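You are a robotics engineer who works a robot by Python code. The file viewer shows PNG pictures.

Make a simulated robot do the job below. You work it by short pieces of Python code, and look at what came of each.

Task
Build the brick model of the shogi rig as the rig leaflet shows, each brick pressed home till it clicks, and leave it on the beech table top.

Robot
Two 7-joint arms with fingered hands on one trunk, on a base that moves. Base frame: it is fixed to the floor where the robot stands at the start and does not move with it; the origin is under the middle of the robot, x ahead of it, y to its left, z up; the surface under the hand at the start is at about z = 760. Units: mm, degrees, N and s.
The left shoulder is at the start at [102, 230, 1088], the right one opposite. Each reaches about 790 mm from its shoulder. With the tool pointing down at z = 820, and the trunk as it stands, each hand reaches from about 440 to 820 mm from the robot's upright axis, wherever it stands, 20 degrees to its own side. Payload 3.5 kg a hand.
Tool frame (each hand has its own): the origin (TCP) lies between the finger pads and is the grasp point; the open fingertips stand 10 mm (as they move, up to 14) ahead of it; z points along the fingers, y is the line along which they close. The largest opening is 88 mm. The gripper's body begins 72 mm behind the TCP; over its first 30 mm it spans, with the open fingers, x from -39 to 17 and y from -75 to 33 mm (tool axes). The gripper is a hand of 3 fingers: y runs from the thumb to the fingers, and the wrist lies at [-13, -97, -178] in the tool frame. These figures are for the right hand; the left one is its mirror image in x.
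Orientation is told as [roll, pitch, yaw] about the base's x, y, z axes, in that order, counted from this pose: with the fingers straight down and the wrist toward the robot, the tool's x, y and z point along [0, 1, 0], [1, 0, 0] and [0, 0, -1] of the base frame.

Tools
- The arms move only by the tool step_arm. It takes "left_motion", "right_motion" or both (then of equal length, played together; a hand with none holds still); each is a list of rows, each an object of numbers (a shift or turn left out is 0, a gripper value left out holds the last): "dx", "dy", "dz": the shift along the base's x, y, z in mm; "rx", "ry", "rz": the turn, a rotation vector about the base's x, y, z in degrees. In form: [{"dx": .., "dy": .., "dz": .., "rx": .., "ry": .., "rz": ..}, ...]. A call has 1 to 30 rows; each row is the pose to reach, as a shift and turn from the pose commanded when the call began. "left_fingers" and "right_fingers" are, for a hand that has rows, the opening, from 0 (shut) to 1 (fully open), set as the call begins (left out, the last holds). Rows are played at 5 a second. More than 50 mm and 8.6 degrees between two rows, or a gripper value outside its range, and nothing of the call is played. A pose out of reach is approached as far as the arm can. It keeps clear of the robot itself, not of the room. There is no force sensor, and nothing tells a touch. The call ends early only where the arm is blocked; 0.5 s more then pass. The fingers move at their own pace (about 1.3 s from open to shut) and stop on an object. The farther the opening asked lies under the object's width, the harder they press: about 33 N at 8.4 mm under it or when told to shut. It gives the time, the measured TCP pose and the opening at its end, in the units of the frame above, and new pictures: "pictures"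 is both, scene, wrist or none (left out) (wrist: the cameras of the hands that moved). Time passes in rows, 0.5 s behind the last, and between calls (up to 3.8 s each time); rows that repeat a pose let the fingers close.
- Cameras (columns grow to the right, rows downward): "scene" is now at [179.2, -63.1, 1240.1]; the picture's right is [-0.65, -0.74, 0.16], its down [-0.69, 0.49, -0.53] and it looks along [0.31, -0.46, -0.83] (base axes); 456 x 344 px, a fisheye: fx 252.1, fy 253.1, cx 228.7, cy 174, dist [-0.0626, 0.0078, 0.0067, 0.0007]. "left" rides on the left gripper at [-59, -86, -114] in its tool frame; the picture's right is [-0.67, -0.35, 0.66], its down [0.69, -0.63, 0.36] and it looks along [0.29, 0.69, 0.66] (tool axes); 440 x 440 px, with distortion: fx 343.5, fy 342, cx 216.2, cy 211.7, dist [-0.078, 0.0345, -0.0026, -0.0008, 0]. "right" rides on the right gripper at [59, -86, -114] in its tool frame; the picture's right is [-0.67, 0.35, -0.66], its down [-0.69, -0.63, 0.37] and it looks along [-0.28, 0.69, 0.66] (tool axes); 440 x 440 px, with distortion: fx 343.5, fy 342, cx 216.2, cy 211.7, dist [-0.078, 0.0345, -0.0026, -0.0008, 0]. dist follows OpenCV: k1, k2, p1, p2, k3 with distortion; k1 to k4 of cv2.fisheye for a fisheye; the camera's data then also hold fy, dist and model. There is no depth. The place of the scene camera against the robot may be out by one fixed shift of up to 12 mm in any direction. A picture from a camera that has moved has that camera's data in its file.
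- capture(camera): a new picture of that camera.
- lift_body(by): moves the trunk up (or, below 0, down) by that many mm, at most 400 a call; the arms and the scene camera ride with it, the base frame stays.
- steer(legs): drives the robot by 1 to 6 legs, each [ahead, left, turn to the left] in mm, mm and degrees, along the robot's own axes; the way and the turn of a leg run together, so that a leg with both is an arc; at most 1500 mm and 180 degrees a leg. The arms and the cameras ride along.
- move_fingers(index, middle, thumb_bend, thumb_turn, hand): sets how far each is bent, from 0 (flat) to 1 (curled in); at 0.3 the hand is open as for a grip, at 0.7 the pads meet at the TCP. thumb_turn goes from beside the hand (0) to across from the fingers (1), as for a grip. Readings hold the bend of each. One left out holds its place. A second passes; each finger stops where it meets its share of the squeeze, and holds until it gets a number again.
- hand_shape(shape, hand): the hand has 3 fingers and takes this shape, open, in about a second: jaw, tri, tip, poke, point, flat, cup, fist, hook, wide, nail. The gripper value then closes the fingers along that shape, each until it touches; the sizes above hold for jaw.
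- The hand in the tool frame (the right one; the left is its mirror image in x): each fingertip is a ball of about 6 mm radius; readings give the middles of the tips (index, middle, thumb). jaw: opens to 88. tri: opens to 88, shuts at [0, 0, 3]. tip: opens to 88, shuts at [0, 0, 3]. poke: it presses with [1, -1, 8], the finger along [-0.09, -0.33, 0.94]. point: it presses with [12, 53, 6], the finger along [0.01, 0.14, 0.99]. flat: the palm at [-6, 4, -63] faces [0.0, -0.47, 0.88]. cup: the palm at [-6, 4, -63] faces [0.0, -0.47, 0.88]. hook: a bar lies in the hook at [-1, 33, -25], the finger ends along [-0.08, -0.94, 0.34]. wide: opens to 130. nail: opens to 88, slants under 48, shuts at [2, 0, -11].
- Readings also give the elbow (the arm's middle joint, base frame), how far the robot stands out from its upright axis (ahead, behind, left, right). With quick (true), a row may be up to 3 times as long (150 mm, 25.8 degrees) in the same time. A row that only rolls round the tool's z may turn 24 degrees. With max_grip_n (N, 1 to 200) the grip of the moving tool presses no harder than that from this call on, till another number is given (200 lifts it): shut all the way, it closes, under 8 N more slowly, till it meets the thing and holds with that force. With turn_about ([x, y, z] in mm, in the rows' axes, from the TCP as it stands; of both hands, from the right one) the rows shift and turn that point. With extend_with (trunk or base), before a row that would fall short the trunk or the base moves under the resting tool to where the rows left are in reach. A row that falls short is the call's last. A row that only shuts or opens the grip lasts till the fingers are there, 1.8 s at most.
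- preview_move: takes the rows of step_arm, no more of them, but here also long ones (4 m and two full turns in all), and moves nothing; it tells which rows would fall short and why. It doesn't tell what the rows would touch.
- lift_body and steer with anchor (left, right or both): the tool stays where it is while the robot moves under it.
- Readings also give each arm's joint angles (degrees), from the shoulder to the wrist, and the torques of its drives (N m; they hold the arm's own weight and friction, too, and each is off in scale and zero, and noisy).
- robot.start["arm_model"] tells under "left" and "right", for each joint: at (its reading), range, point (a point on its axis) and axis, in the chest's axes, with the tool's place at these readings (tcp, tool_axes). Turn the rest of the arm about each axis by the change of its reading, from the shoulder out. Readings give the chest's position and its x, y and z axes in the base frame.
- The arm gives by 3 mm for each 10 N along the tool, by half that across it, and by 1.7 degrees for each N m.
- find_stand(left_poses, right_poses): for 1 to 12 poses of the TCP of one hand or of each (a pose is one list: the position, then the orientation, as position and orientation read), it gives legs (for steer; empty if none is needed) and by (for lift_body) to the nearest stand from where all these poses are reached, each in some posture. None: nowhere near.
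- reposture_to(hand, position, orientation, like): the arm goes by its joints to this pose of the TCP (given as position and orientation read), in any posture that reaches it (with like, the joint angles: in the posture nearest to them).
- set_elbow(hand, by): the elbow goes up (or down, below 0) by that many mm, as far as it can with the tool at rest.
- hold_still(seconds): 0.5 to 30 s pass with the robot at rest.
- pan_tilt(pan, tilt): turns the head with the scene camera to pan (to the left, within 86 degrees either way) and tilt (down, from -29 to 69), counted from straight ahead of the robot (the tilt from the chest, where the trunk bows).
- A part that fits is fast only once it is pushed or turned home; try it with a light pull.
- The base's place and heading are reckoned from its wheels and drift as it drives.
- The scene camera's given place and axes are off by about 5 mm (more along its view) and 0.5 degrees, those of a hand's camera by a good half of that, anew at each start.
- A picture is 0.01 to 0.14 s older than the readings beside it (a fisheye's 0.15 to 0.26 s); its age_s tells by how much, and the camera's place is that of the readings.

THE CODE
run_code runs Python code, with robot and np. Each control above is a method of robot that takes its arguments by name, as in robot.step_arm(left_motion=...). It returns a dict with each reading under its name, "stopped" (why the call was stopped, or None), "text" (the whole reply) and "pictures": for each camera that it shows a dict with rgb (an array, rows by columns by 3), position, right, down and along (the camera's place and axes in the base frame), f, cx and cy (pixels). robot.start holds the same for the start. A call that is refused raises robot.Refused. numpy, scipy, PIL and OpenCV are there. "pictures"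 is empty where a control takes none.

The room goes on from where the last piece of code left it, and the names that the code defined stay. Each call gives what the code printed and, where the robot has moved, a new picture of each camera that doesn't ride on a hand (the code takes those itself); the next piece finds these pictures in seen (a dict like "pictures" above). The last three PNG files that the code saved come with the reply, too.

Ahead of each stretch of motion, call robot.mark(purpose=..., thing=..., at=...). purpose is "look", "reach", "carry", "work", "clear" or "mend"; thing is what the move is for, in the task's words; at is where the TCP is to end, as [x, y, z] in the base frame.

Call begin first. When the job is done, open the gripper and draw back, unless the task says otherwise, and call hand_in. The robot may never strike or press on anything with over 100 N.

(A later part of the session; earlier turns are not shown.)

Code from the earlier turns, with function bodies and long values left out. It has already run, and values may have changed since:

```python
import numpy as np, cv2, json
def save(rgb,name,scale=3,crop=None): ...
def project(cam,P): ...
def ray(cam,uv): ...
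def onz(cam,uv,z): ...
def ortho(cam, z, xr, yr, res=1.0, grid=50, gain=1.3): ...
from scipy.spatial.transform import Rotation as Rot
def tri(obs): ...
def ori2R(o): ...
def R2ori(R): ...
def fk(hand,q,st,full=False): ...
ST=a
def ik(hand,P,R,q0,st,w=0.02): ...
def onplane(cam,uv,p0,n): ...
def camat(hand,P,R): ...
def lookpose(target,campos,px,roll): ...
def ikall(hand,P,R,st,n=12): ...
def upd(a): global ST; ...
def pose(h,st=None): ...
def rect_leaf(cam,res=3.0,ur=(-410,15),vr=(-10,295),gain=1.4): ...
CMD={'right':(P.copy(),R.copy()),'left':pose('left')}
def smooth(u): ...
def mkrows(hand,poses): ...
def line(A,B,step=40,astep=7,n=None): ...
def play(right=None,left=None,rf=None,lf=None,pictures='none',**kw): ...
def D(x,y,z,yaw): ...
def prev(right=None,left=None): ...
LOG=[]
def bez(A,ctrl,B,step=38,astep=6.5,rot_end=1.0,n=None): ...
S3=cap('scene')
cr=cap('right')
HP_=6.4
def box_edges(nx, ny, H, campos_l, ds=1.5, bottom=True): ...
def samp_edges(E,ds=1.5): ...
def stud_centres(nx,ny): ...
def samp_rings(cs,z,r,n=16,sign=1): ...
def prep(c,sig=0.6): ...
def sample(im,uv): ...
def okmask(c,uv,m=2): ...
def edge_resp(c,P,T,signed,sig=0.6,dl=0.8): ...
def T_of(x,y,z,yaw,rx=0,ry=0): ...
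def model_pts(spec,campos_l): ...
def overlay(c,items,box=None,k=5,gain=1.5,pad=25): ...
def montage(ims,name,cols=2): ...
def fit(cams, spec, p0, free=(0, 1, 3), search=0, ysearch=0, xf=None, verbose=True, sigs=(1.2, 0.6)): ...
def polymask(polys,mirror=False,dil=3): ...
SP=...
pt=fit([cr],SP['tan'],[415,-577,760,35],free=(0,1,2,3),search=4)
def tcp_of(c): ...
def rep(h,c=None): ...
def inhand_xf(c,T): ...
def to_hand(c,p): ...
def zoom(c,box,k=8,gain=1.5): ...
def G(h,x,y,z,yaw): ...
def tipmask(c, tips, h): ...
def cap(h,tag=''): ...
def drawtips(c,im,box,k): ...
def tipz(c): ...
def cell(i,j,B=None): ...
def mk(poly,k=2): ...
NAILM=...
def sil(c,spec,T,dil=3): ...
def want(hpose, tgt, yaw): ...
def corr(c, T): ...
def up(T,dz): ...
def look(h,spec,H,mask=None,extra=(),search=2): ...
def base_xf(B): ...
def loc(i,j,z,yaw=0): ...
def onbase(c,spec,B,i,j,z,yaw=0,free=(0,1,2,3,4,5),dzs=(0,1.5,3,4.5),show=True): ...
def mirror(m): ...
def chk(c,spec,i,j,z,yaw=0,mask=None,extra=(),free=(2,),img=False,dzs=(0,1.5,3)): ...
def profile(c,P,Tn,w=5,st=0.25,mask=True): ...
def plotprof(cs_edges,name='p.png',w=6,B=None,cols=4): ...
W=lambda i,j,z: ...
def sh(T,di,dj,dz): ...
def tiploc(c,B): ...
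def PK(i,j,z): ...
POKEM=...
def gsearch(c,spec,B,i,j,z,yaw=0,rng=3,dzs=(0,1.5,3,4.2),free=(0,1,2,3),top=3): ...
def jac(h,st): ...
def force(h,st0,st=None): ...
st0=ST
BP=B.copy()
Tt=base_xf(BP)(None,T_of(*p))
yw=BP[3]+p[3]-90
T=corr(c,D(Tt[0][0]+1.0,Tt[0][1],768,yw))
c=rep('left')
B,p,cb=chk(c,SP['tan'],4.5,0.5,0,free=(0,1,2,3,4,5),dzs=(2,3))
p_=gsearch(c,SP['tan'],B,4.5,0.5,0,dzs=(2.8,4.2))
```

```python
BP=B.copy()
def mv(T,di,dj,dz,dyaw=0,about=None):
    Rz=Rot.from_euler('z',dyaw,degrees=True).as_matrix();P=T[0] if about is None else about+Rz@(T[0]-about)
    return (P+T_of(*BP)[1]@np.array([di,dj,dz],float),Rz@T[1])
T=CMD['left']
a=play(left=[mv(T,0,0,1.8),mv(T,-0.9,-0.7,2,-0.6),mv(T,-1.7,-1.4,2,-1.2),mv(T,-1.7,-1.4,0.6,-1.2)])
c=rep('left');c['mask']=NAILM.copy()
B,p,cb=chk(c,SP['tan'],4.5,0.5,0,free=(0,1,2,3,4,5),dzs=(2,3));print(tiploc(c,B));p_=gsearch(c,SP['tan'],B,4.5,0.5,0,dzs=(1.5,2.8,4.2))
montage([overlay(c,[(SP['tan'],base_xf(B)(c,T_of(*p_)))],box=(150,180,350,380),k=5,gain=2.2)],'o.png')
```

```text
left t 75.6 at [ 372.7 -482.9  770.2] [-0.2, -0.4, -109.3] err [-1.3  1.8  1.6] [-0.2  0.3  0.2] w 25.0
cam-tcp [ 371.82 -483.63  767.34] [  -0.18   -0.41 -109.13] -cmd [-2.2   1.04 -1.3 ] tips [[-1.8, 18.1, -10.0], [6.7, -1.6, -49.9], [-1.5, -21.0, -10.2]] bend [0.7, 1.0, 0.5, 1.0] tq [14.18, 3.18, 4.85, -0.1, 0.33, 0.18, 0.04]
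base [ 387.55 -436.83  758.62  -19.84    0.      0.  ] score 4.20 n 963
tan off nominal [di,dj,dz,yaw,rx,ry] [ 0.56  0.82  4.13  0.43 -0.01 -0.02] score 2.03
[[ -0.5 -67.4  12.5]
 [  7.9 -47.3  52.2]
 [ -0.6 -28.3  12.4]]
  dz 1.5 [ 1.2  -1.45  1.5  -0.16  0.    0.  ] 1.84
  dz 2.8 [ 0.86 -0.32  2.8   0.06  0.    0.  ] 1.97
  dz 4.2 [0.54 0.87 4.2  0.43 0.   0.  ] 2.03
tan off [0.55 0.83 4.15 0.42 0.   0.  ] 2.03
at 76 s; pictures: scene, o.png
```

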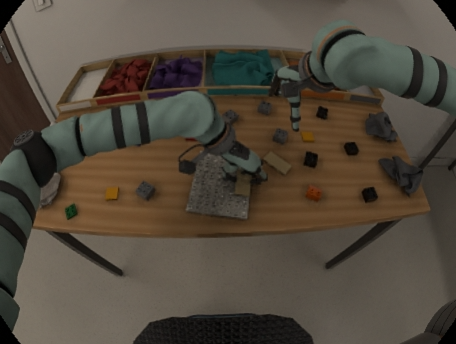

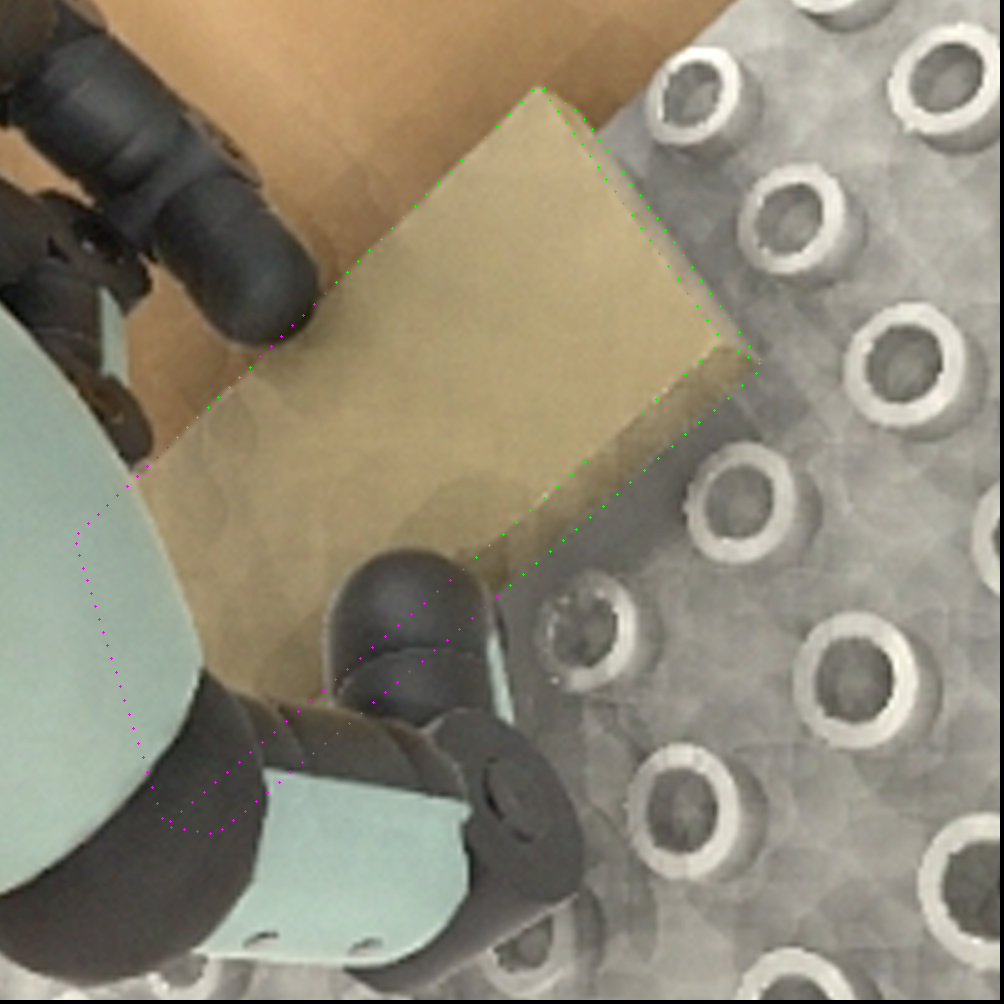

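```python
T=mv(CMD['left'],-0.7,-0.2,-0.3,-0.2)
a=play(left=[T,T])
a=play(left=[T,T,up(T,3),up(T,12),up(T,22)],lf=42/88,max_grip_n=200)
a=upd(robot.hand_shape(shape='poke',hand='left'))
c=rep('left');st0=ST
B,p,cb=chk(c,SP['tan'],4.5,0.5,0,mask=POKEM,free=(0,1,2,3,4,5),dzs=(2,3));p_=gsearch(c,SP['tan'],B,4.5,0.5,0,dzs=(1.5,2.8,4.2));print(tiploc(c,B)[0])
montage([overlay(c,[(SP['tan'],base_xf(B)(c,T_of(*p_)))],box=(150,180,350,380),k=5,gain=2.2)],'o.png')
```

```text
left t 76.2 at [ 371.3 -484.   769.9] [-0.3, -0.4, -109.8] err [-2.   0.6  1.6] [-0.2  0.4 -0.1] w 25.0
left t 78.5 at [ 370.9 -482.   793.3] [-0.3, -0.4, -109.8] err [-2.4  2.6  3. ] [-0.2  0.4 -0.1] w 41.9
cam-tcp [ 370.68 -483.41  791.17] [  -0.2    -0.5  -109.62] -cmd [-2.62  1.22  0.83] tips [[-1.8, 2.7, 3.4], [7.2, -3.5, -35.0], [-9.7, 2.4, -32.3]] bend [0.71, 0.9, 1.0, 0.93] tq [14.96, 3.83, 5.36, -0.26, 0.35, 0.26, 0.04]
base [ 387.04 -436.85  760.56  -19.9     0.      0.  ] score 4.42 n 1039
tan off nominal [di,dj,dz,yaw,rx,ry] [ 0.6  -1.24  2.02  0.44 -1.1  -1.13] score 2.29
  dz 1.5 [ 0.57 -1.38  1.5   0.06  0.    0.  ] 2.24
  dz 2.8 [ 0.32 -0.6   2.8  -0.07  0.    0.  ] 2.27
  dz 4.2 [ 0.08  0.23  4.2  -0.28  0.    0.  ] 2.19
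tan off [ 0.37 -0.74  2.55 -0.09  0.    0.  ] 2.28
[ -1.3 -52.1  20.8]
at 80 s; pictures: scene, o.png
```

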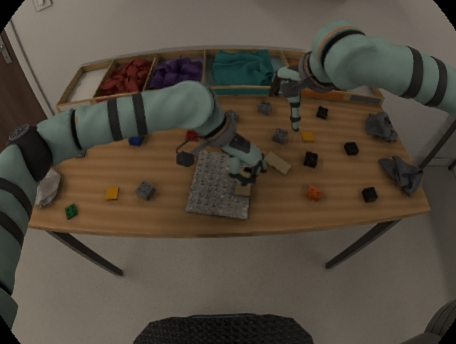

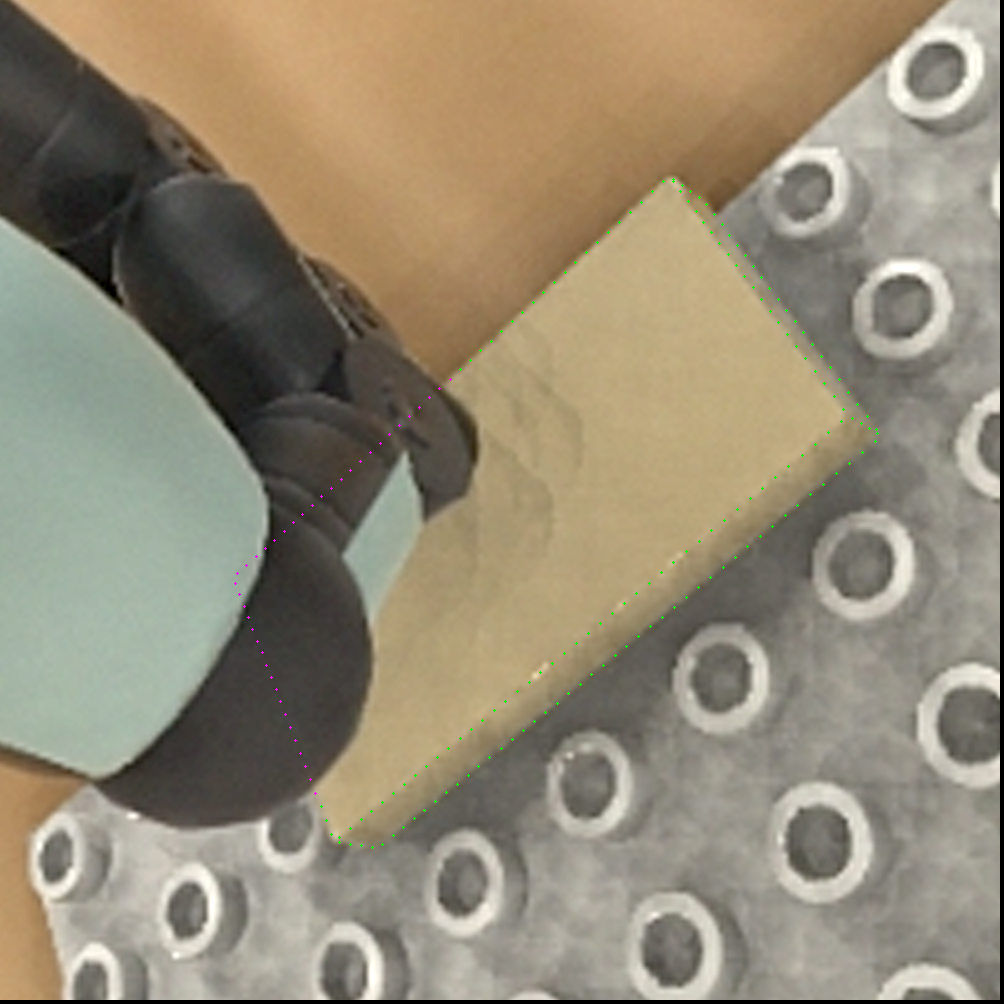

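```python
BP=B.copy();BP[2]=760.3
robot.mark(purpose="work",thing="tan tile (step 2)",at=[cell(4.5,0.5)[0],cell(4.5,0.5)[1],781])
for zs in (((788,-46),(784,-46),(780,-47),(777,-48)),((773,-49),(771,-49.5)),((767,-50),(765,-50))):
    a=play(left=[PK(0.5,j,z) for z,j in zs])
    c=rep('left');print('F',force('left',st0));B,p,cb=chk(c,SP['tan'],4.5,0.5,0,mask=POKEM,free=(0,1,2,3));print(tiploc(c,B)[0])
    if p[2]-HP_<1:break
montage([overlay(c,[(SP['tan'],base_xf(B)(c,T_of(*p)))],box=(170,180,350,380),k=4,gain=2.2),overlay(c,[(SP['tan'],base_xf(B)(c,T_of(*loc(4.5,0.5,0))))],box=(170,180,350,380),k=4,gain=2.2)],'o.png')
```

```text
left t 81.4 at [ 374.2 -479.9  783.6] [-0.1, -0.1, -110.0] err [-2.5  1.4  6.6] [-0.1  0.1  0.2] w 0.0
cam-tcp [ 374.14 -482.33  780.98] [ 1.0000e-02 -1.1000e-01 -1.0989e+02] -cmd [-2.59 -1.07  3.98] tips [[-3.0, -4.5, 1.1], [6.9, -2.9, -38.6], [-4.7, -3.0, -35.3]] bend [0.73, 0.93, 1.0, 1.0] tq [10.67, 3.78, 0.88, -0.72, -0.31, -0.68, -0.07]
F [ -0.6   1.  -10.4]
base [ 387.12 -436.93  759.62  -19.85    0.      0.  ] score 4.46 n 1096
tan off nominal [di,dj,dz,yaw,rx,ry] [-0.19  1.47  5.05  0.02  0.    0.  ] score 2.08
[  0.2 -42.6  13.8]
left t 82.3 at [ 375.1 -481.5  781.1] [0.0, -0.1, -110.0] err [-1.1  1.2 10.1] [-0.1  0.   0.2] w 0.0
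cam-tcp [ 373.64 -482.4   779.63] [ 9.0000e-02 -1.6000e-01 -1.0996e+02] -cmd [-2.58  0.27  8.63] tips [[-3.7, -5.7, -0.2], [6.9, -2.9, -38.6], [-5.2, -2.7, -34.3]] bend [0.73, 0.93, 1.0, 1.0] tq [6.71, 1.44, -2.86, -0.68, -0.43, -1.26, -0.06]
F [ -2.9  -1.  -20.6]
base [ 386.83 -436.31  760.34  -19.96    0.      0.  ] score 4.41 n 1090
tan off nominal [di,dj,dz,yaw,rx,ry] [-1.5   7.08 11.04  0.44  0.    0.  ] score 2.40
[ -0.4 -42.1  13.1]
left t 83.2 at [ 374.5 -481.7  778.7] [0.0, -0.1, -110.0] err [-1.6  1.4 13.7] [-0.1  0.   0.2] w 0.0
cam-tcp [ 372.6  -483.36  778.22] [   0.14   -0.18 -109.92] -cmd [-3.45 -0.22 13.22] tips [[-3.7, -5.7, -0.2], [6.9, -2.9, -38.6], [-5.2, -2.7, -34.3]] bend [0.74, 0.93, 1.0, 1.0] tq [1.77, 0.67, -7.41, -1.14, -0.86, -2.03, -0.17]
F [ -4.2  -1.4 -32.2]
base [ 386.2  -436.25  760.38  -19.97    0.      0.  ] score 4.51 n 1070
tan off nominal [di,dj,dz,yaw,rx,ry] [ 0.36 -0.74 -0.88  0.09  0.    0.  ] score 2.38
[ -0.4 -43.2  11.6]
at 83 s; pictures: scene, o.png
```

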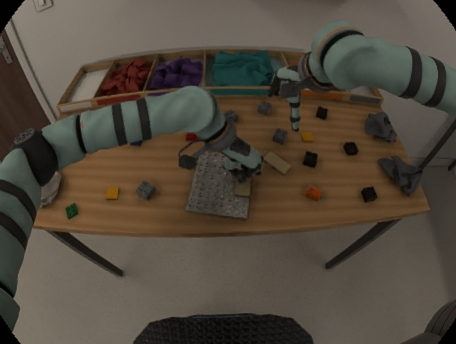

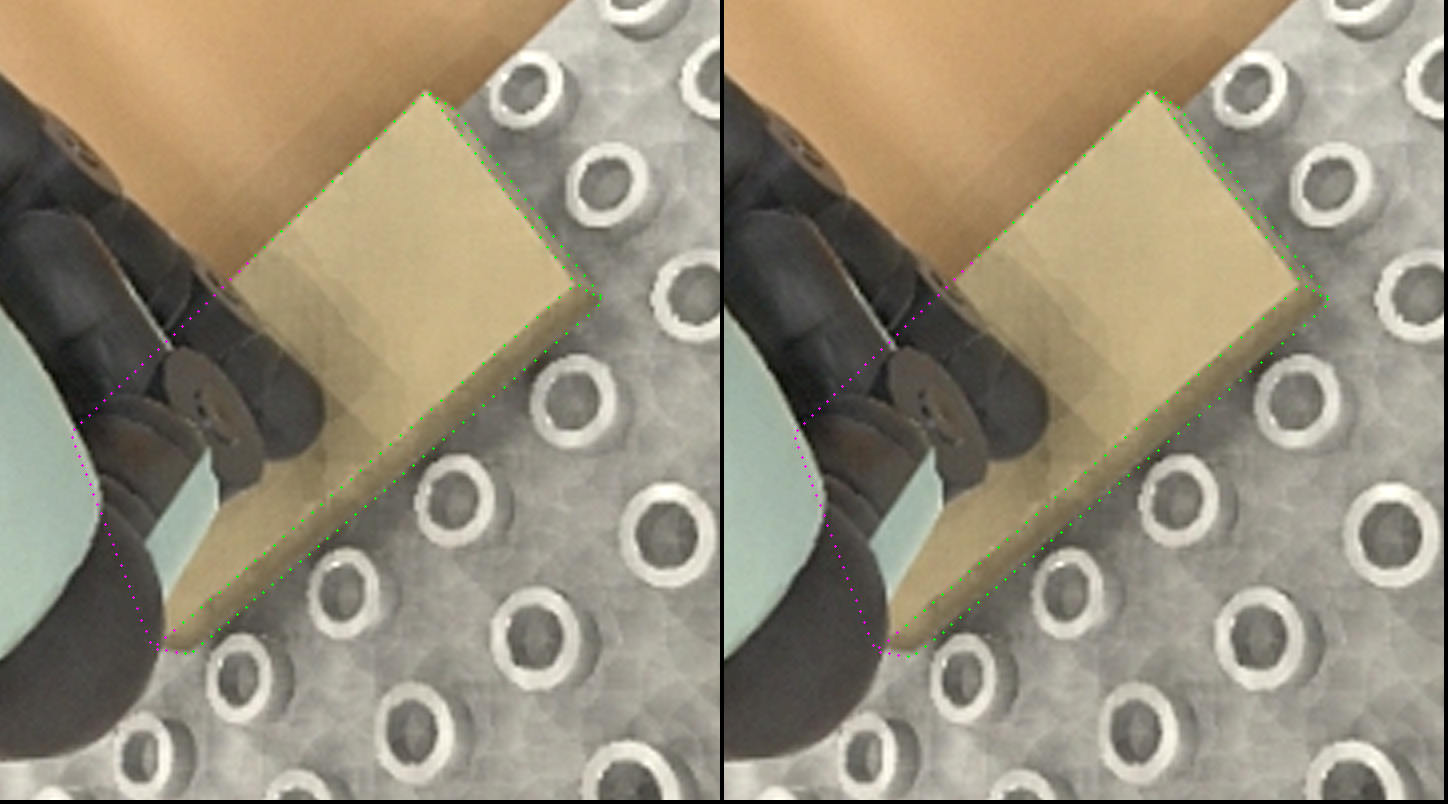

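```python
stg=LOG[-3:]
robot.mark(purpose="clear",thing="tan tile (step 2)",at=[cell(4.5,0.5)[0],cell(4.5,0.5)[1],795])
a=play(left=[PK(0.5,-49,z) for z in (774,784,795)])
c=rep('left')
for cc in stg+[c]:
    B,p,cb=chk(cc,SP['tan'],4.5,0.5,0,mask=POKEM,free=(2,));onbase(cc,SP['tan'],B,4.5,0.5,0,free=(2,4,5))
BP=B.copy();t,Rb=T_of(*B)
plotprof([(c,'tile far top',W(-28,-64,6.4),W(-10,-64,6.4)),(c,'tile near top',W(-28,-32,6.4),W(25,-32,6.4)),(c,'tile near bottom',W(-28,-32,0),W(25,-32,0)),(c,'tile end top',W(-32,-60,6.4),W(-32,-36,6.4)),(c,'tile end bottom',W(-32,-60,0),W(-32,-36,0)),(c,'plate far edge',W(-78,-64,0),W(-38,-64,0))],cols=3)
```

```text
left t 84.5 at [ 373.5 -480.7  797.4] [-0.1, 0.0, -110.0] err [-2.9  1.5  2.4] [0.  0.1 0.2] w 0.0
cam-tcp [ 373.4  -481.6   794.94] [ 4.0000e-02  0.0000e+00 -1.1005e+02] -cmd [-2.99  0.6  -0.06] tips [[-0.7, 4.6, 3.9], [6.9, -2.9, -38.6], [-4.7, -3.6, -34.5]] bend [0.69, 0.93, 1.0, 1.0] tq [14.31, 3.4, 5.43, -0.51, 0.41, 0.24, 0.01]
base [ 387.12 -436.93  759.62  -19.85    0.      0.  ] score 4.46 n 1096
tan off nominal [di,dj,dz,yaw,rx,ry] [0.   0.   3.01 0.   0.   0.  ] score 1.95
tan off nominal [di,dj,dz,yaw,rx,ry] [ 0.    0.    3.2   0.   -1.8   0.07] score 2.14
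base [ 386.83 -436.31  760.34  -19.96    0.      0.  ] score 4.41 n 1090
tan off nominal [di,dj,dz,yaw,rx,ry] [ 0.    0.   -0.71  0.    0.    0.  ] score 1.70
tan off nominal [di,dj,dz,yaw,rx,ry] [ 0.    0.    2.4   0.   -6.55  0.05] score 2.55
base [ 386.2  -436.25  760.38  -19.97    0.      0.  ] score 4.51 n 1070
tan off nominal [di,dj,dz,yaw,rx,ry] [0.  0.  0.3 0.  0.  0. ] score 2.30
tan off nominal [di,dj,dz,yaw,rx,ry] [0.   0.   0.18 0.   0.34 0.28] score 2.31
base [ 386.4  -438.96  759.77  -20.      0.      0.  ] score 4.44 n 1092
tan off nominal [di,dj,dz,yaw,rx,ry] [0.   0.   0.23 0.   0.   0.  ] score 2.68
tan off nominal [di,dj,dz,yaw,rx,ry] [0.   0.   0.09 0.   0.65 0.37] score 2.71
at 84 s; pictures: scene, p.png
```

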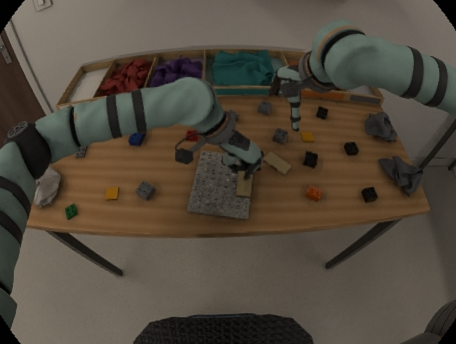

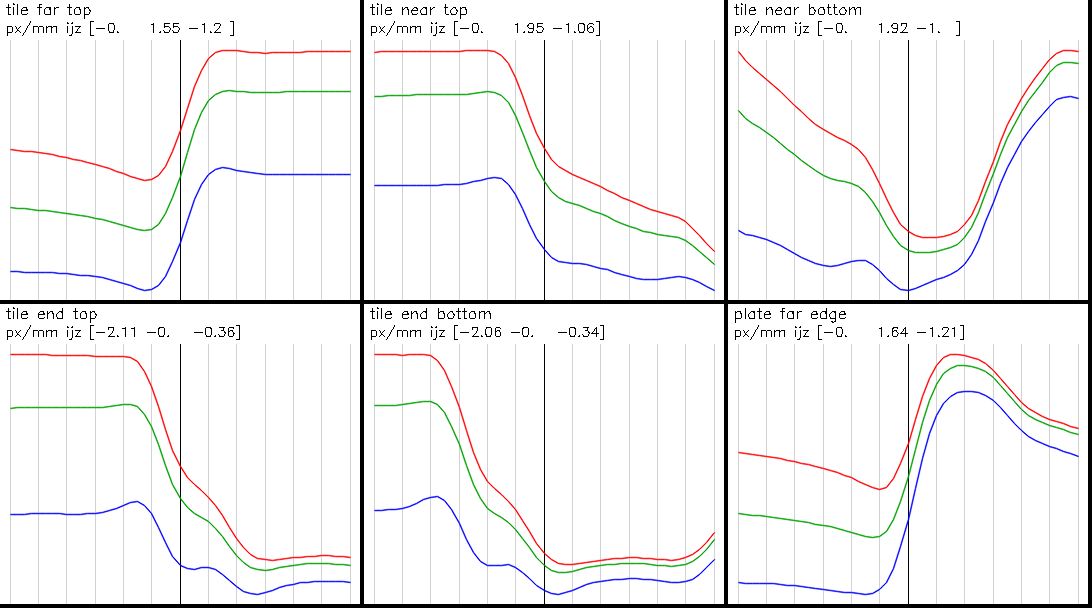

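```python
GAP=0.5;HS=4.0;RO=4.65
PLACED=[(SP['tan'],loc(4.5,0.5,0))]
pt=fit([cr],SP['tan'],pt,free=(0,1,2,3))
robot.mark(purpose="reach",thing="second tan tile (step 2)",at=[415,-577,759])
a=play(right=bez(CMD['right'],[[400,-700,930]],D(400,-790,870,10),step=42))
crb=cap('right')
a=upd(robot.hand_shape(shape='nail',hand='left'))
pl=bez(CMD['left'],[[395,-530,805]],D(pt[0]+2.5,pt[1]-0.5,787,pt[3]-90),step=25,astep=7)
prev(left=pl)
a=play(left=pl,lf=42/88)
c=rep('left');c['mask']=NAILM.copy();save(c['rgb'],'l.png',2);save(crb['rgb'],'r.png',2)
p5=fit([c],SP['tan'],pt,free=(0,1,2,3),search=4);print(a['left_joint angles'])
```

```text
tan [ 414.98 -576.07  760.57   35.87    0.      0.  ] score 3.97 n 176
right t 87.2 at [ 400.5 -790.5  869.5] [-0.1, 0.1, 9.9] err [ 0.5 -0.5 -0.5] [-0.1  0.1 -0.1] w 87.5
every row is in reach
left fingertips at the last pose, as now bent (base frame): [[443.0, -612.0, 785.0], [420.0, -568.0, 827.0], [386.0, -535.0, 787.0]]
left t 91.6 at [ 415.2 -574.6  788.4] [-0.2, 0.1, -54.2] err [-2.3  2.   1.4] [-0.   0.2 -0.1] w 41.3
cam-tcp [ 414.69 -576.53  787.02] [-2.000e-02  1.700e-01 -5.402e+01] -cmd [-2.79  0.04  0.02] tips [[-0.1, 28.2, -11.4], [6.9, -2.9, -38.6], [0.1, -27.1, -9.9]] bend [0.58, 0.93, 0.38, 1.0] tq [15.01, 4.53, 5.18, -1.08, -0.07, 0.18, 0.04]
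tan [ 427.69 -570.4   761.44   33.27    0.      0.  ] score 0.27 n 125
[100.3, 19.1, -88.9, 78.0, 75.2, -53.5, 64.1]
at 92 s; pictures: scene, l.png, r.png
```

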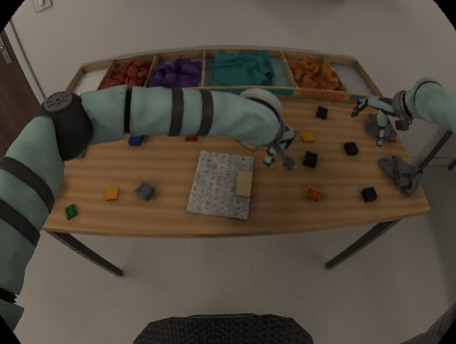

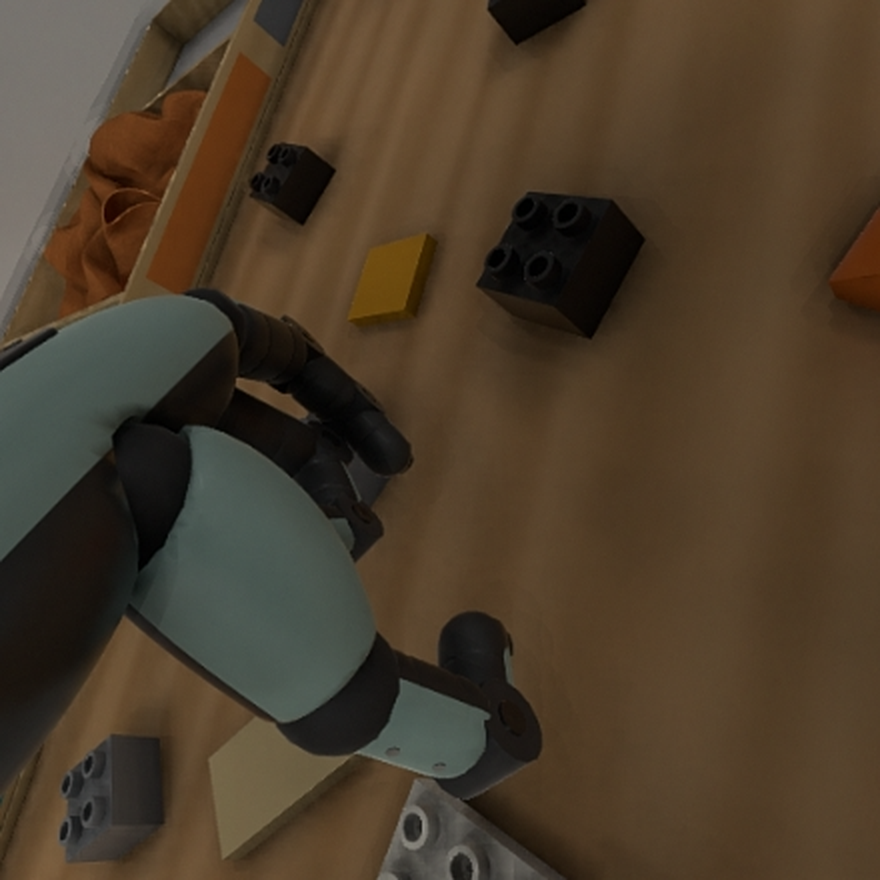

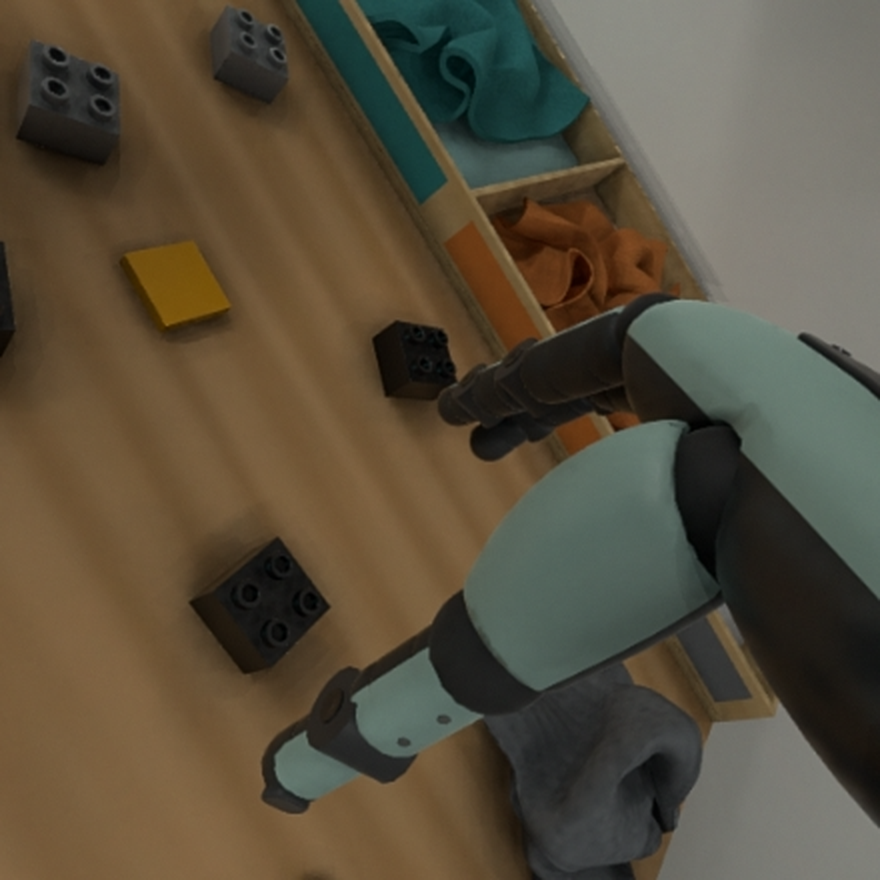

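```python
print(onz(c,np.array([[208,760],[227,858],[352,760],[415,782]])/2,766.7).round(1))
Sx=cap('scene')
montage([ortho(S3,762,(250,720),(-850,-250),0.8),ortho(Sx,762,(250,720),(-850,-250),0.8),ortho(c,766,(250,720),(-850,-250),0.8,gain=2),ortho(LOG[-4],766,(250,720),(-850,-250),0.8,gain=2)],'o.png')
print([ (P.round(1).tolist(),R2ori(R).round(1).tolist()) for P,R in pl]);print(a['text'])
```

```text
[[ 528.7 -518.   766.7]
 [ 508.5 -493.8  766.7]
 [ 461.5 -526.7  766.7]
 [ 438.6 -524.6  766.7]]
[([378.5, -487.7, 796.1], [0.0, 0.0, -107.0]), ([381.5, -495.1, 797.2], [0.0, 0.0, -102.7]), ([385.1, -504.1, 798.1], [0.0, 0.0, -97.5]), ([389.3, -514.2, 798.6], [0.0, 0.0, -91.6]), ([393.9, -524.8, 798.3], [0.0, 0.0, -85.4]), ([398.6, -535.7, 797.4], [0.0, 0.0, -79.0]), ([403.3, -546.2, 795.7], [0.0, 0.0, -72.8]), ([407.7, -555.9, 793.6], [0.0, 0.0, -66.9]), ([411.7, -564.5, 791.2], [0.0, 0.0, -61.7]), ([415.0, -571.5, 788.9], [0.0, 0.0, -57.3]), ([417.5, -576.6, 787.0], [0.0, 0.0, -54.1])]
t: 91.6
left_position: [415.2, -574.6, 788.4]
left_orientation: [-0.2, 0.1, -54.2]
left_grip_width: 41.3
left_shape: nail
left_bend: [0.58, 0.93, 0.38, 1.0]
left_fingertips: [[-0.1, 28.2, -11.4], [6.9, -2.9, -38.6], [0.1, -27.1, -9.9]]
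left_joint angles: [100.3, 19.1, -88.9, 78.0, 75.2, -53.5, 64.1]
left_joint torques: [15.01, 4.53, 5.18, -1.08, -0.07, 0.18, 0.04]
left_elbow: [332.4, -213.6, 1049.4]
right_position: [400.6, -790.4, 869.4]
right_orientation: [-0.1, 0.1, 9.9]
right_grip_width: 87.5
right_shape: jaw
right_bend: [0.3, 0.3, 0.3, 0.97]
right_fingertips: [[5.1, 48.9, 2.1], [-9.5, 50.0, 3.5], [-0.1, -49.9, 1.3]]
right_joint angles: [81.9, 93.7, -76.9, 104.4, 99.8, -45.2, 27.2]
right_joint torques: [8.6, 5.69, 5.78, -0.76, 0.14, 0.39, -0.01]
right_elbow: [29.9, -883.4, 1119.0]
left joints allow a turn about the tool's z of: [70.0, -80.0]
trunk travel left (down, up): [-150.0, 305.0]
robot x, y, heading: [-95.0, -341.2, -9.2]
stands out: [632.0, 237.0, 299.0, 584.0]
chest position: [-52.7, -352.7, 1067.0]
chest axes: [[0.9567, -0.1557, -0.2461], [0.161, 0.9869, 0.0017], [0.2426, -0.0413, 0.9692]]
head pan, tilt: [-3.1, 42.1]
at 92 s; pictures: o.png
```

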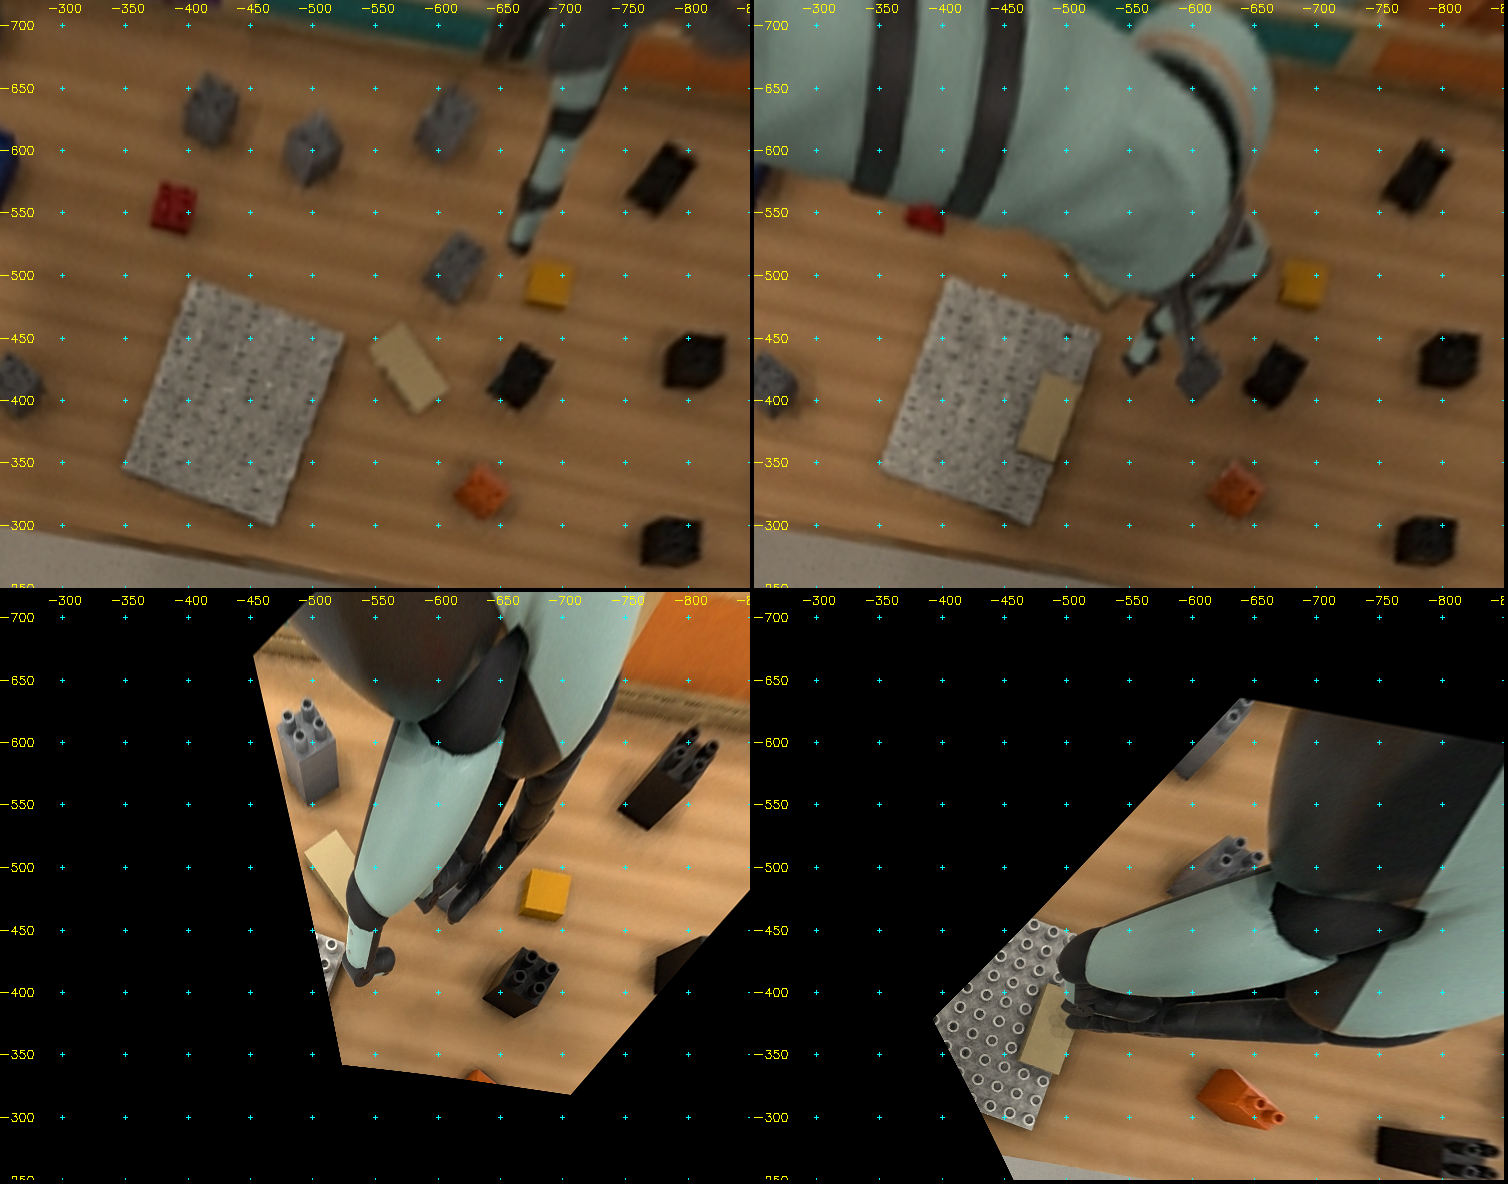

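```python
NAILO=mk([[0,380],[100,320],[200,290],[300,325],[400,430],[415,460],[400,478],[375,470],[385,520],[355,560],[378,630],[438,660],[440,625],[470,608],[505,625],[515,685],[543,725],[535,765],[470,800],[440,780],[350,757],[285,725],[135,600],[0,800]])
c['mask']=NAILO.copy()
p5=fit([c],SP['tan'],[493,-524,760,35],free=(0,1,3),search=6)
robot.mark(purpose="reach",thing="second tan tile (step 2)",at=[p5[0],p5[1],759])
a=play(left=bez(CMD['left'],[[460,-550,798]],D(p5[0]+3.3,p5[1]-1,783,p5[3]-90),step=25))
c=rep('left');c['mask']=NAILO.copy()
p5=fit([c],SP['tan'],p5,free=(0,1,2,3),search=4);print(to_hand(c,p5).round(2))
B=fit([c],SP['base'],BP,free=(0,1,2,3),search=2)
montage([overlay(c,[(SP['tan'],T_of(*p5)),(SP['base'],T_of(*B))],box=(130,180,400,440),k=4,gain=2.2)],'o.png')
```

```text
tan [ 494.74 -524.15  760.     35.36    0.      0.  ] score 2.92 n 119
left t 92.9 at [ 497.2 -523.9  782.6] [0.0, -0.1, -54.8] err [-0.8  1.3 -0.4] [-0.1 -0.1 -0.2] w 41.3
cam-tcp [ 497.1  -525.53  782.62] [ 5.000e-02 -5.000e-02 -5.457e+01] -cmd [-0.94 -0.38 -0.38] tips [[-0.1, 28.2, -11.4], [6.9, -2.9, -38.6], [0.1, -27.1, -9.9]] bend [0.58, 0.93, 0.38, 1.0] tq [15.93, 3.65, 4.75, -1.12, 0.04, 0.29, 0.06]
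tan [ 495.56 -523.56  760.38   35.49    0.      0.  ] score 3.14 n 155
[-2.520e+00 -1.300e-01 -2.224e+01  9.006e+01 -5.000e-02  5.000e-02]
base [ 386.35 -438.11  760.98  -19.85    0.      0.  ] score 4.84 n 218
at 93 s; pictures: scene, o.png
```

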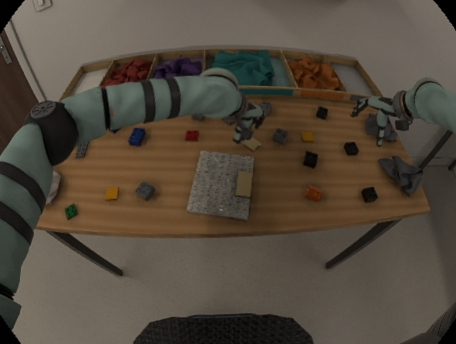

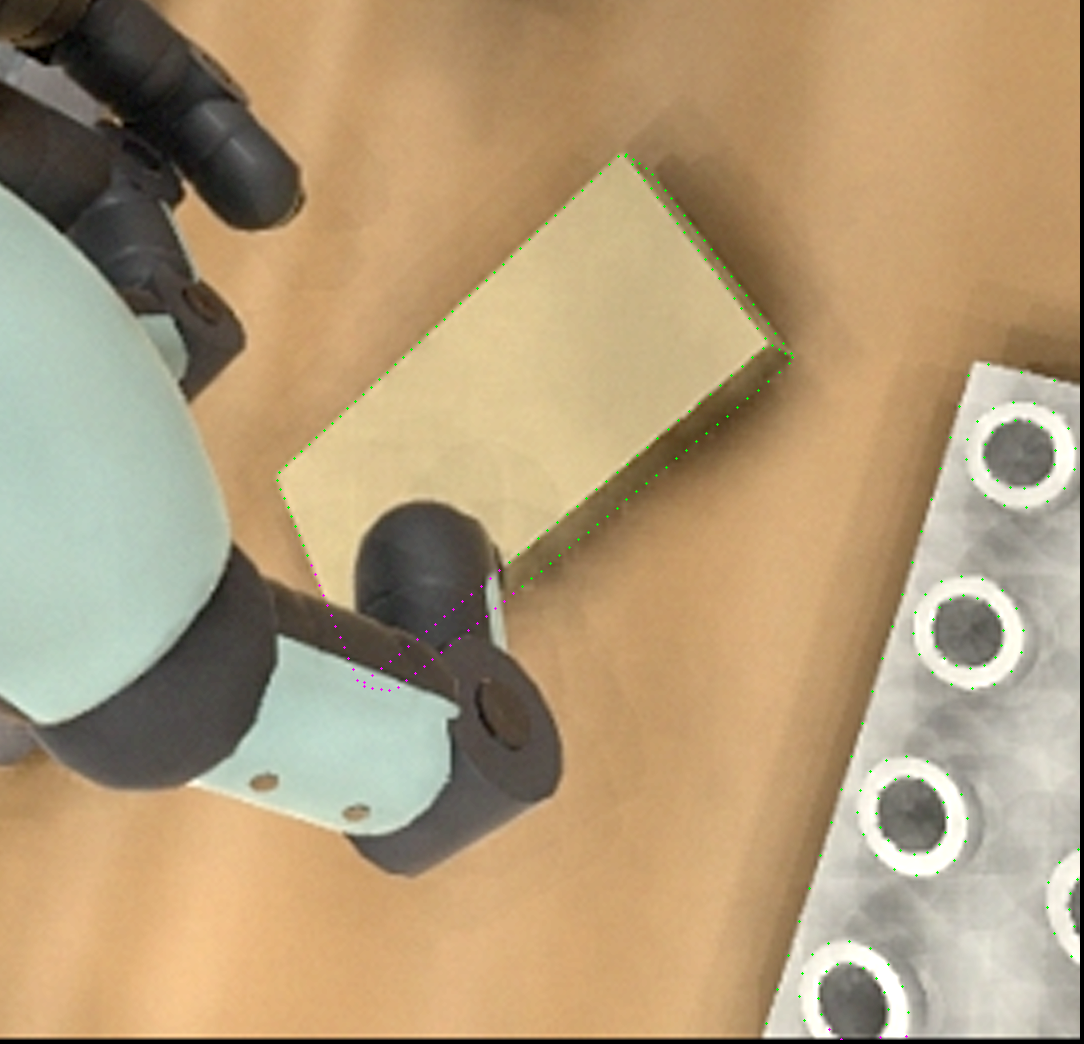

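```python
def grip_pose(c,p,H):
    return corr(c,want(H,p[:3],p[3]))
HN=[-0.6,-0.7,2.2,90,0,0]
T=grip_pose(c,p5,HN)
a=play(left=[up(T,dz) for dz in (17,9,3,0)])
c=rep('left');c['mask']=NAILO.copy();p5=fit([c],SP['tan'],p5,free=(0,1,2,3));hh=to_hand(c,p5);print(hh.round(2))
T2=grip_pose(c,p5,HN);print('corr',(T2[0]-T[0]).round(2))
if np.linalg.norm(T2[0]-T[0])>0.9:T=T2
a=play(left=[T]*4,lf=0,max_grip_n=7)
c=rep('left');c['mask']=NAILM.copy();p5=fit([c],SP['tan'],p5,free=(0,1,3),search=2);h0=to_hand(c,p5);print(h0.round(2))
robot.mark(purpose="carry",thing="second tan tile (step 2)",at=[*cell(4.5,2.5)[:2],769])
a=play(left=[up(T,dz) for dz in (4,11,19)])
c=rep('left');c['mask']=NAILM.copy()
h1=fit([c],SP['tan'],h0,free=(0,1,2,3,4,5),xf=inhand_xf,search=2)
montage([overlay(c,[(SP['tan'],inhand_xf(c,T_of(*h1)))],box=(140,180,340,380),k=4,gain=2)],'o.png')
```

```text
left t 94.0 at [ 496.3 -520.8  760. ] [0.1, -0.2, -54.7] err [-1.1  2.5  1.4] [-0.1 -0.3 -0.1] w 41.3
cam-tcp [ 497.23 -523.45  757.8 ] [ 1.400e-01 -4.000e-02 -5.459e+01] -cmd [-0.2  -0.19 -0.77] tips [[-0.1, 28.2, -11.4], [6.9, -2.9, -38.6], [0.1, -27.1, -9.9]] bend [0.58, 0.93, 0.38, 1.0] tq [15.55, 3.66, 4.79, -1.34, 0.13, 0.29, 0.01]
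tan [ 496.05 -523.8   759.82   35.55    0.      0.  ] score 3.25 n 133
[-4.000e-01 -1.160e+00  2.020e+00  9.014e+01 -1.400e-01  4.000e-02]
corr [-0.26 -0.43 -0.18]
left t 95.8 at [ 495.8 -520.7  760.3] [0.1, -0.1, -54.7] err [-1.6  2.6  1.7] [-0.  -0.2 -0.1] w 25.5
cam-tcp [ 496.72 -523.36  758.16] [ 1.200e-01 -3.000e-02 -5.454e+01] -cmd [-0.7  -0.09 -0.4 ] tips [[-1.5, 17.5, -9.9], [6.7, -2.8, -44.7], [-1.2, -21.5, -11.5]] bend [0.7, 0.97, 0.5, 1.0] tq [15.34, 3.17, 4.14, -1.03, 0.14, 0.22, 0.03]
tan [ 494.5  -521.96  759.82   35.85    0.      0.  ] score 3.17 n 112
[-2.420e+00 -1.000e+00  1.650e+00  9.038e+01 -1.200e-01  3.000e-02]
left t 96.8 at [ 495.4 -523.6  778.8] [0.1, -0.2, -54.7] err [-2.  -0.3  1.2] [-0.1 -0.3 -0.1] w 25.3
cam-tcp [ 495.48 -523.76  776.74] [ 1.700e-01 -5.000e-02 -5.461e+01] -cmd [-1.94 -0.49 -0.82] tips [[-1.5, 17.5, -9.9], [7.0, -2.3, -49.1], [-1.2, -21.5, -11.5]] bend [0.7, 1.0, 0.5, 1.0] tq [15.98, 4.21, 4.95, -1.46, 0.18, 0.25, -0.01]
tan [-0.92 -0.47  0.29 91.29  8.19 -0.57] score 3.23 n 112
at 97 s; pictures: scene, o.png
```

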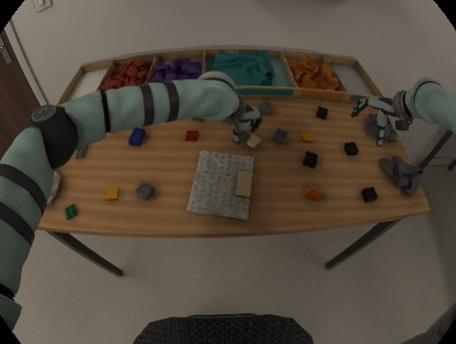

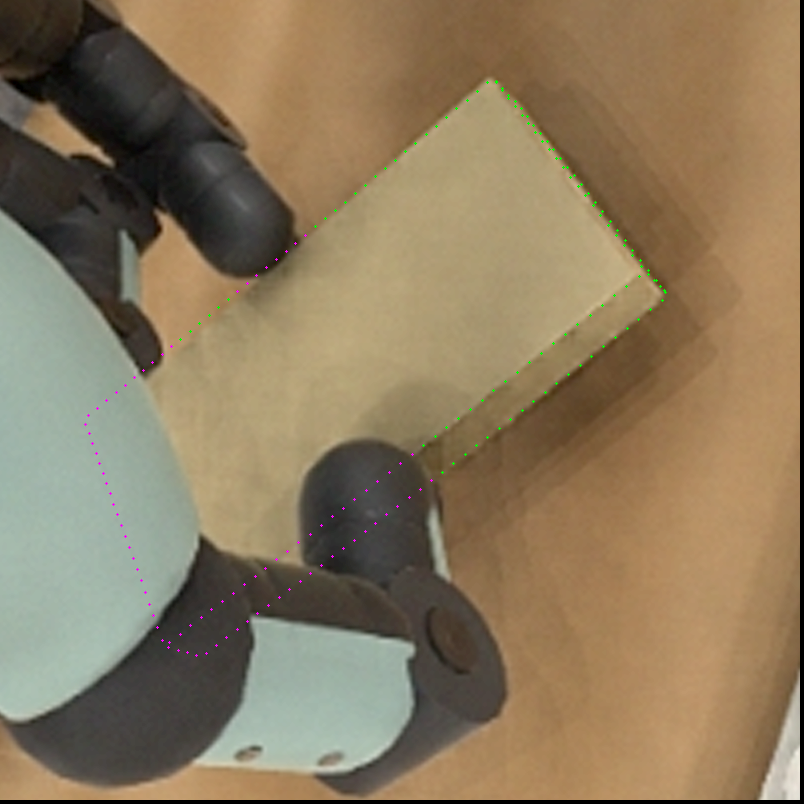

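```python
BP=B.copy();BP[2]=760.5
def tgt(i,j,z,di=0,dj=0,B=None):
    B=BP if B is None else B;t,R=T_of(*B);return t+R@np.array([(i-4.5)*16+di,(j-3.5)*16+dj,HP_+z])
def basefit(c,extra=(),search=2,verbose=True):
    cb=dict(c);cb['mask']=c['mask'].copy()
    for sp,ll in PLACED: cb['mask']|=sil(c,sp,base_xf(BP)(c,T_of(*ll)),4)
    for sp,TT in extra: cb['mask']|=sil(c,sp,TT,4)
    return fit([cb],SP['base'],BP,free=(0,1,2,3),search=search,verbose=verbose),cb
def relpose(Th,B,i,j,z,yaw=0):
    t,R=T_of(*B);l_=R.T@(Th[0]-t);Rl=R.T@Th[1];yw=np.degrees(np.arctan2(Rl[1,0],Rl[0,0]))
    rv=np.degrees(Rot.from_matrix(Rl@Rot.from_euler('z',-yw,degrees=True).as_matrix()).as_rotvec())
    o=np.r_[l_,yw,rv[:2]]-loc(i,j,z,yaw);o[3]=(o[3]+180)%360-180;return o
H=[-1.0,-1.1,0.2,91.0,0,0]
T=corr(c,want(H,tgt(4.5,2.5,4.0,0,1.3),BP[3]))
a=play(left=bez(CMD['left'],[[480,-515,808],[T[0][0]+5,T[0][1]-5,808]],up(T,15),step=24,astep=5.5))
c=rep('left');c['mask']=NAILM.copy()
best=None
for rx in (8,16,24):
    h=fit([c],SP['tan'],[-1,-1.1+5*np.sin(np.radians(rx)),0.5,91,rx,0],free=(0,1,2,3,4,5),xf=inhand_xf,sigs=(0.9,0.6))
    if best is None or fit.score>best[0]:best=(fit.score,h)
h1=best[1];Th=inhand_xf(c,T_of(*h1));B,cb=basefit(c,[(SP['tan'],Th)]);print(relpose(Th,B,4.5,2.5,0).round(2))
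montage([overlay(c,[(SP['tan'],Th)],box=(140,180,340,380),k=4,gain=2),overlay(cb,[(SP['base'],T_of(*B))],box=(140,100,440,440),k=2.4,gain=2)],'o.png')
```

```text
left t 99.9 at [ 381.6 -450.2  786.9] [-0.4, -0.3, -110.9] err [-2.4  2.6  0.4] [-0.1  0.2 -0.1] w 25.3
cam-tcp [ 380.4  -451.81  785.14] [  -0.33   -0.24 -110.8 ] -cmd [-3.58  0.96 -1.38] tips [[-1.5, 17.5, -9.9], [7.0, -2.3, -49.1], [-1.2, -21.5, -11.5]] bend [0.7, 1.0, 0.5, 1.0] tq [14.86, 4.07, 5.15, 0.04, 0.36, 0.21, 0.06]
tan [-2.27 -0.29  1.1  91.1  10.87  1.35] score 3.13 n 113
tan [-2.27 -0.28  1.11 91.09 10.91  1.4 ] score 3.14 n 113
tan [-2.41 -0.49  5.17 90.36 27.74 -3.86] score 1.70 n 87
base [ 385.64 -438.77  760.26  -20.01    0.      0.  ] score 4.54 n 1250
[ -0.71   4.23  19.58   0.23   1.   -10.6 ]
at 100 s; pictures: scene, o.png
```

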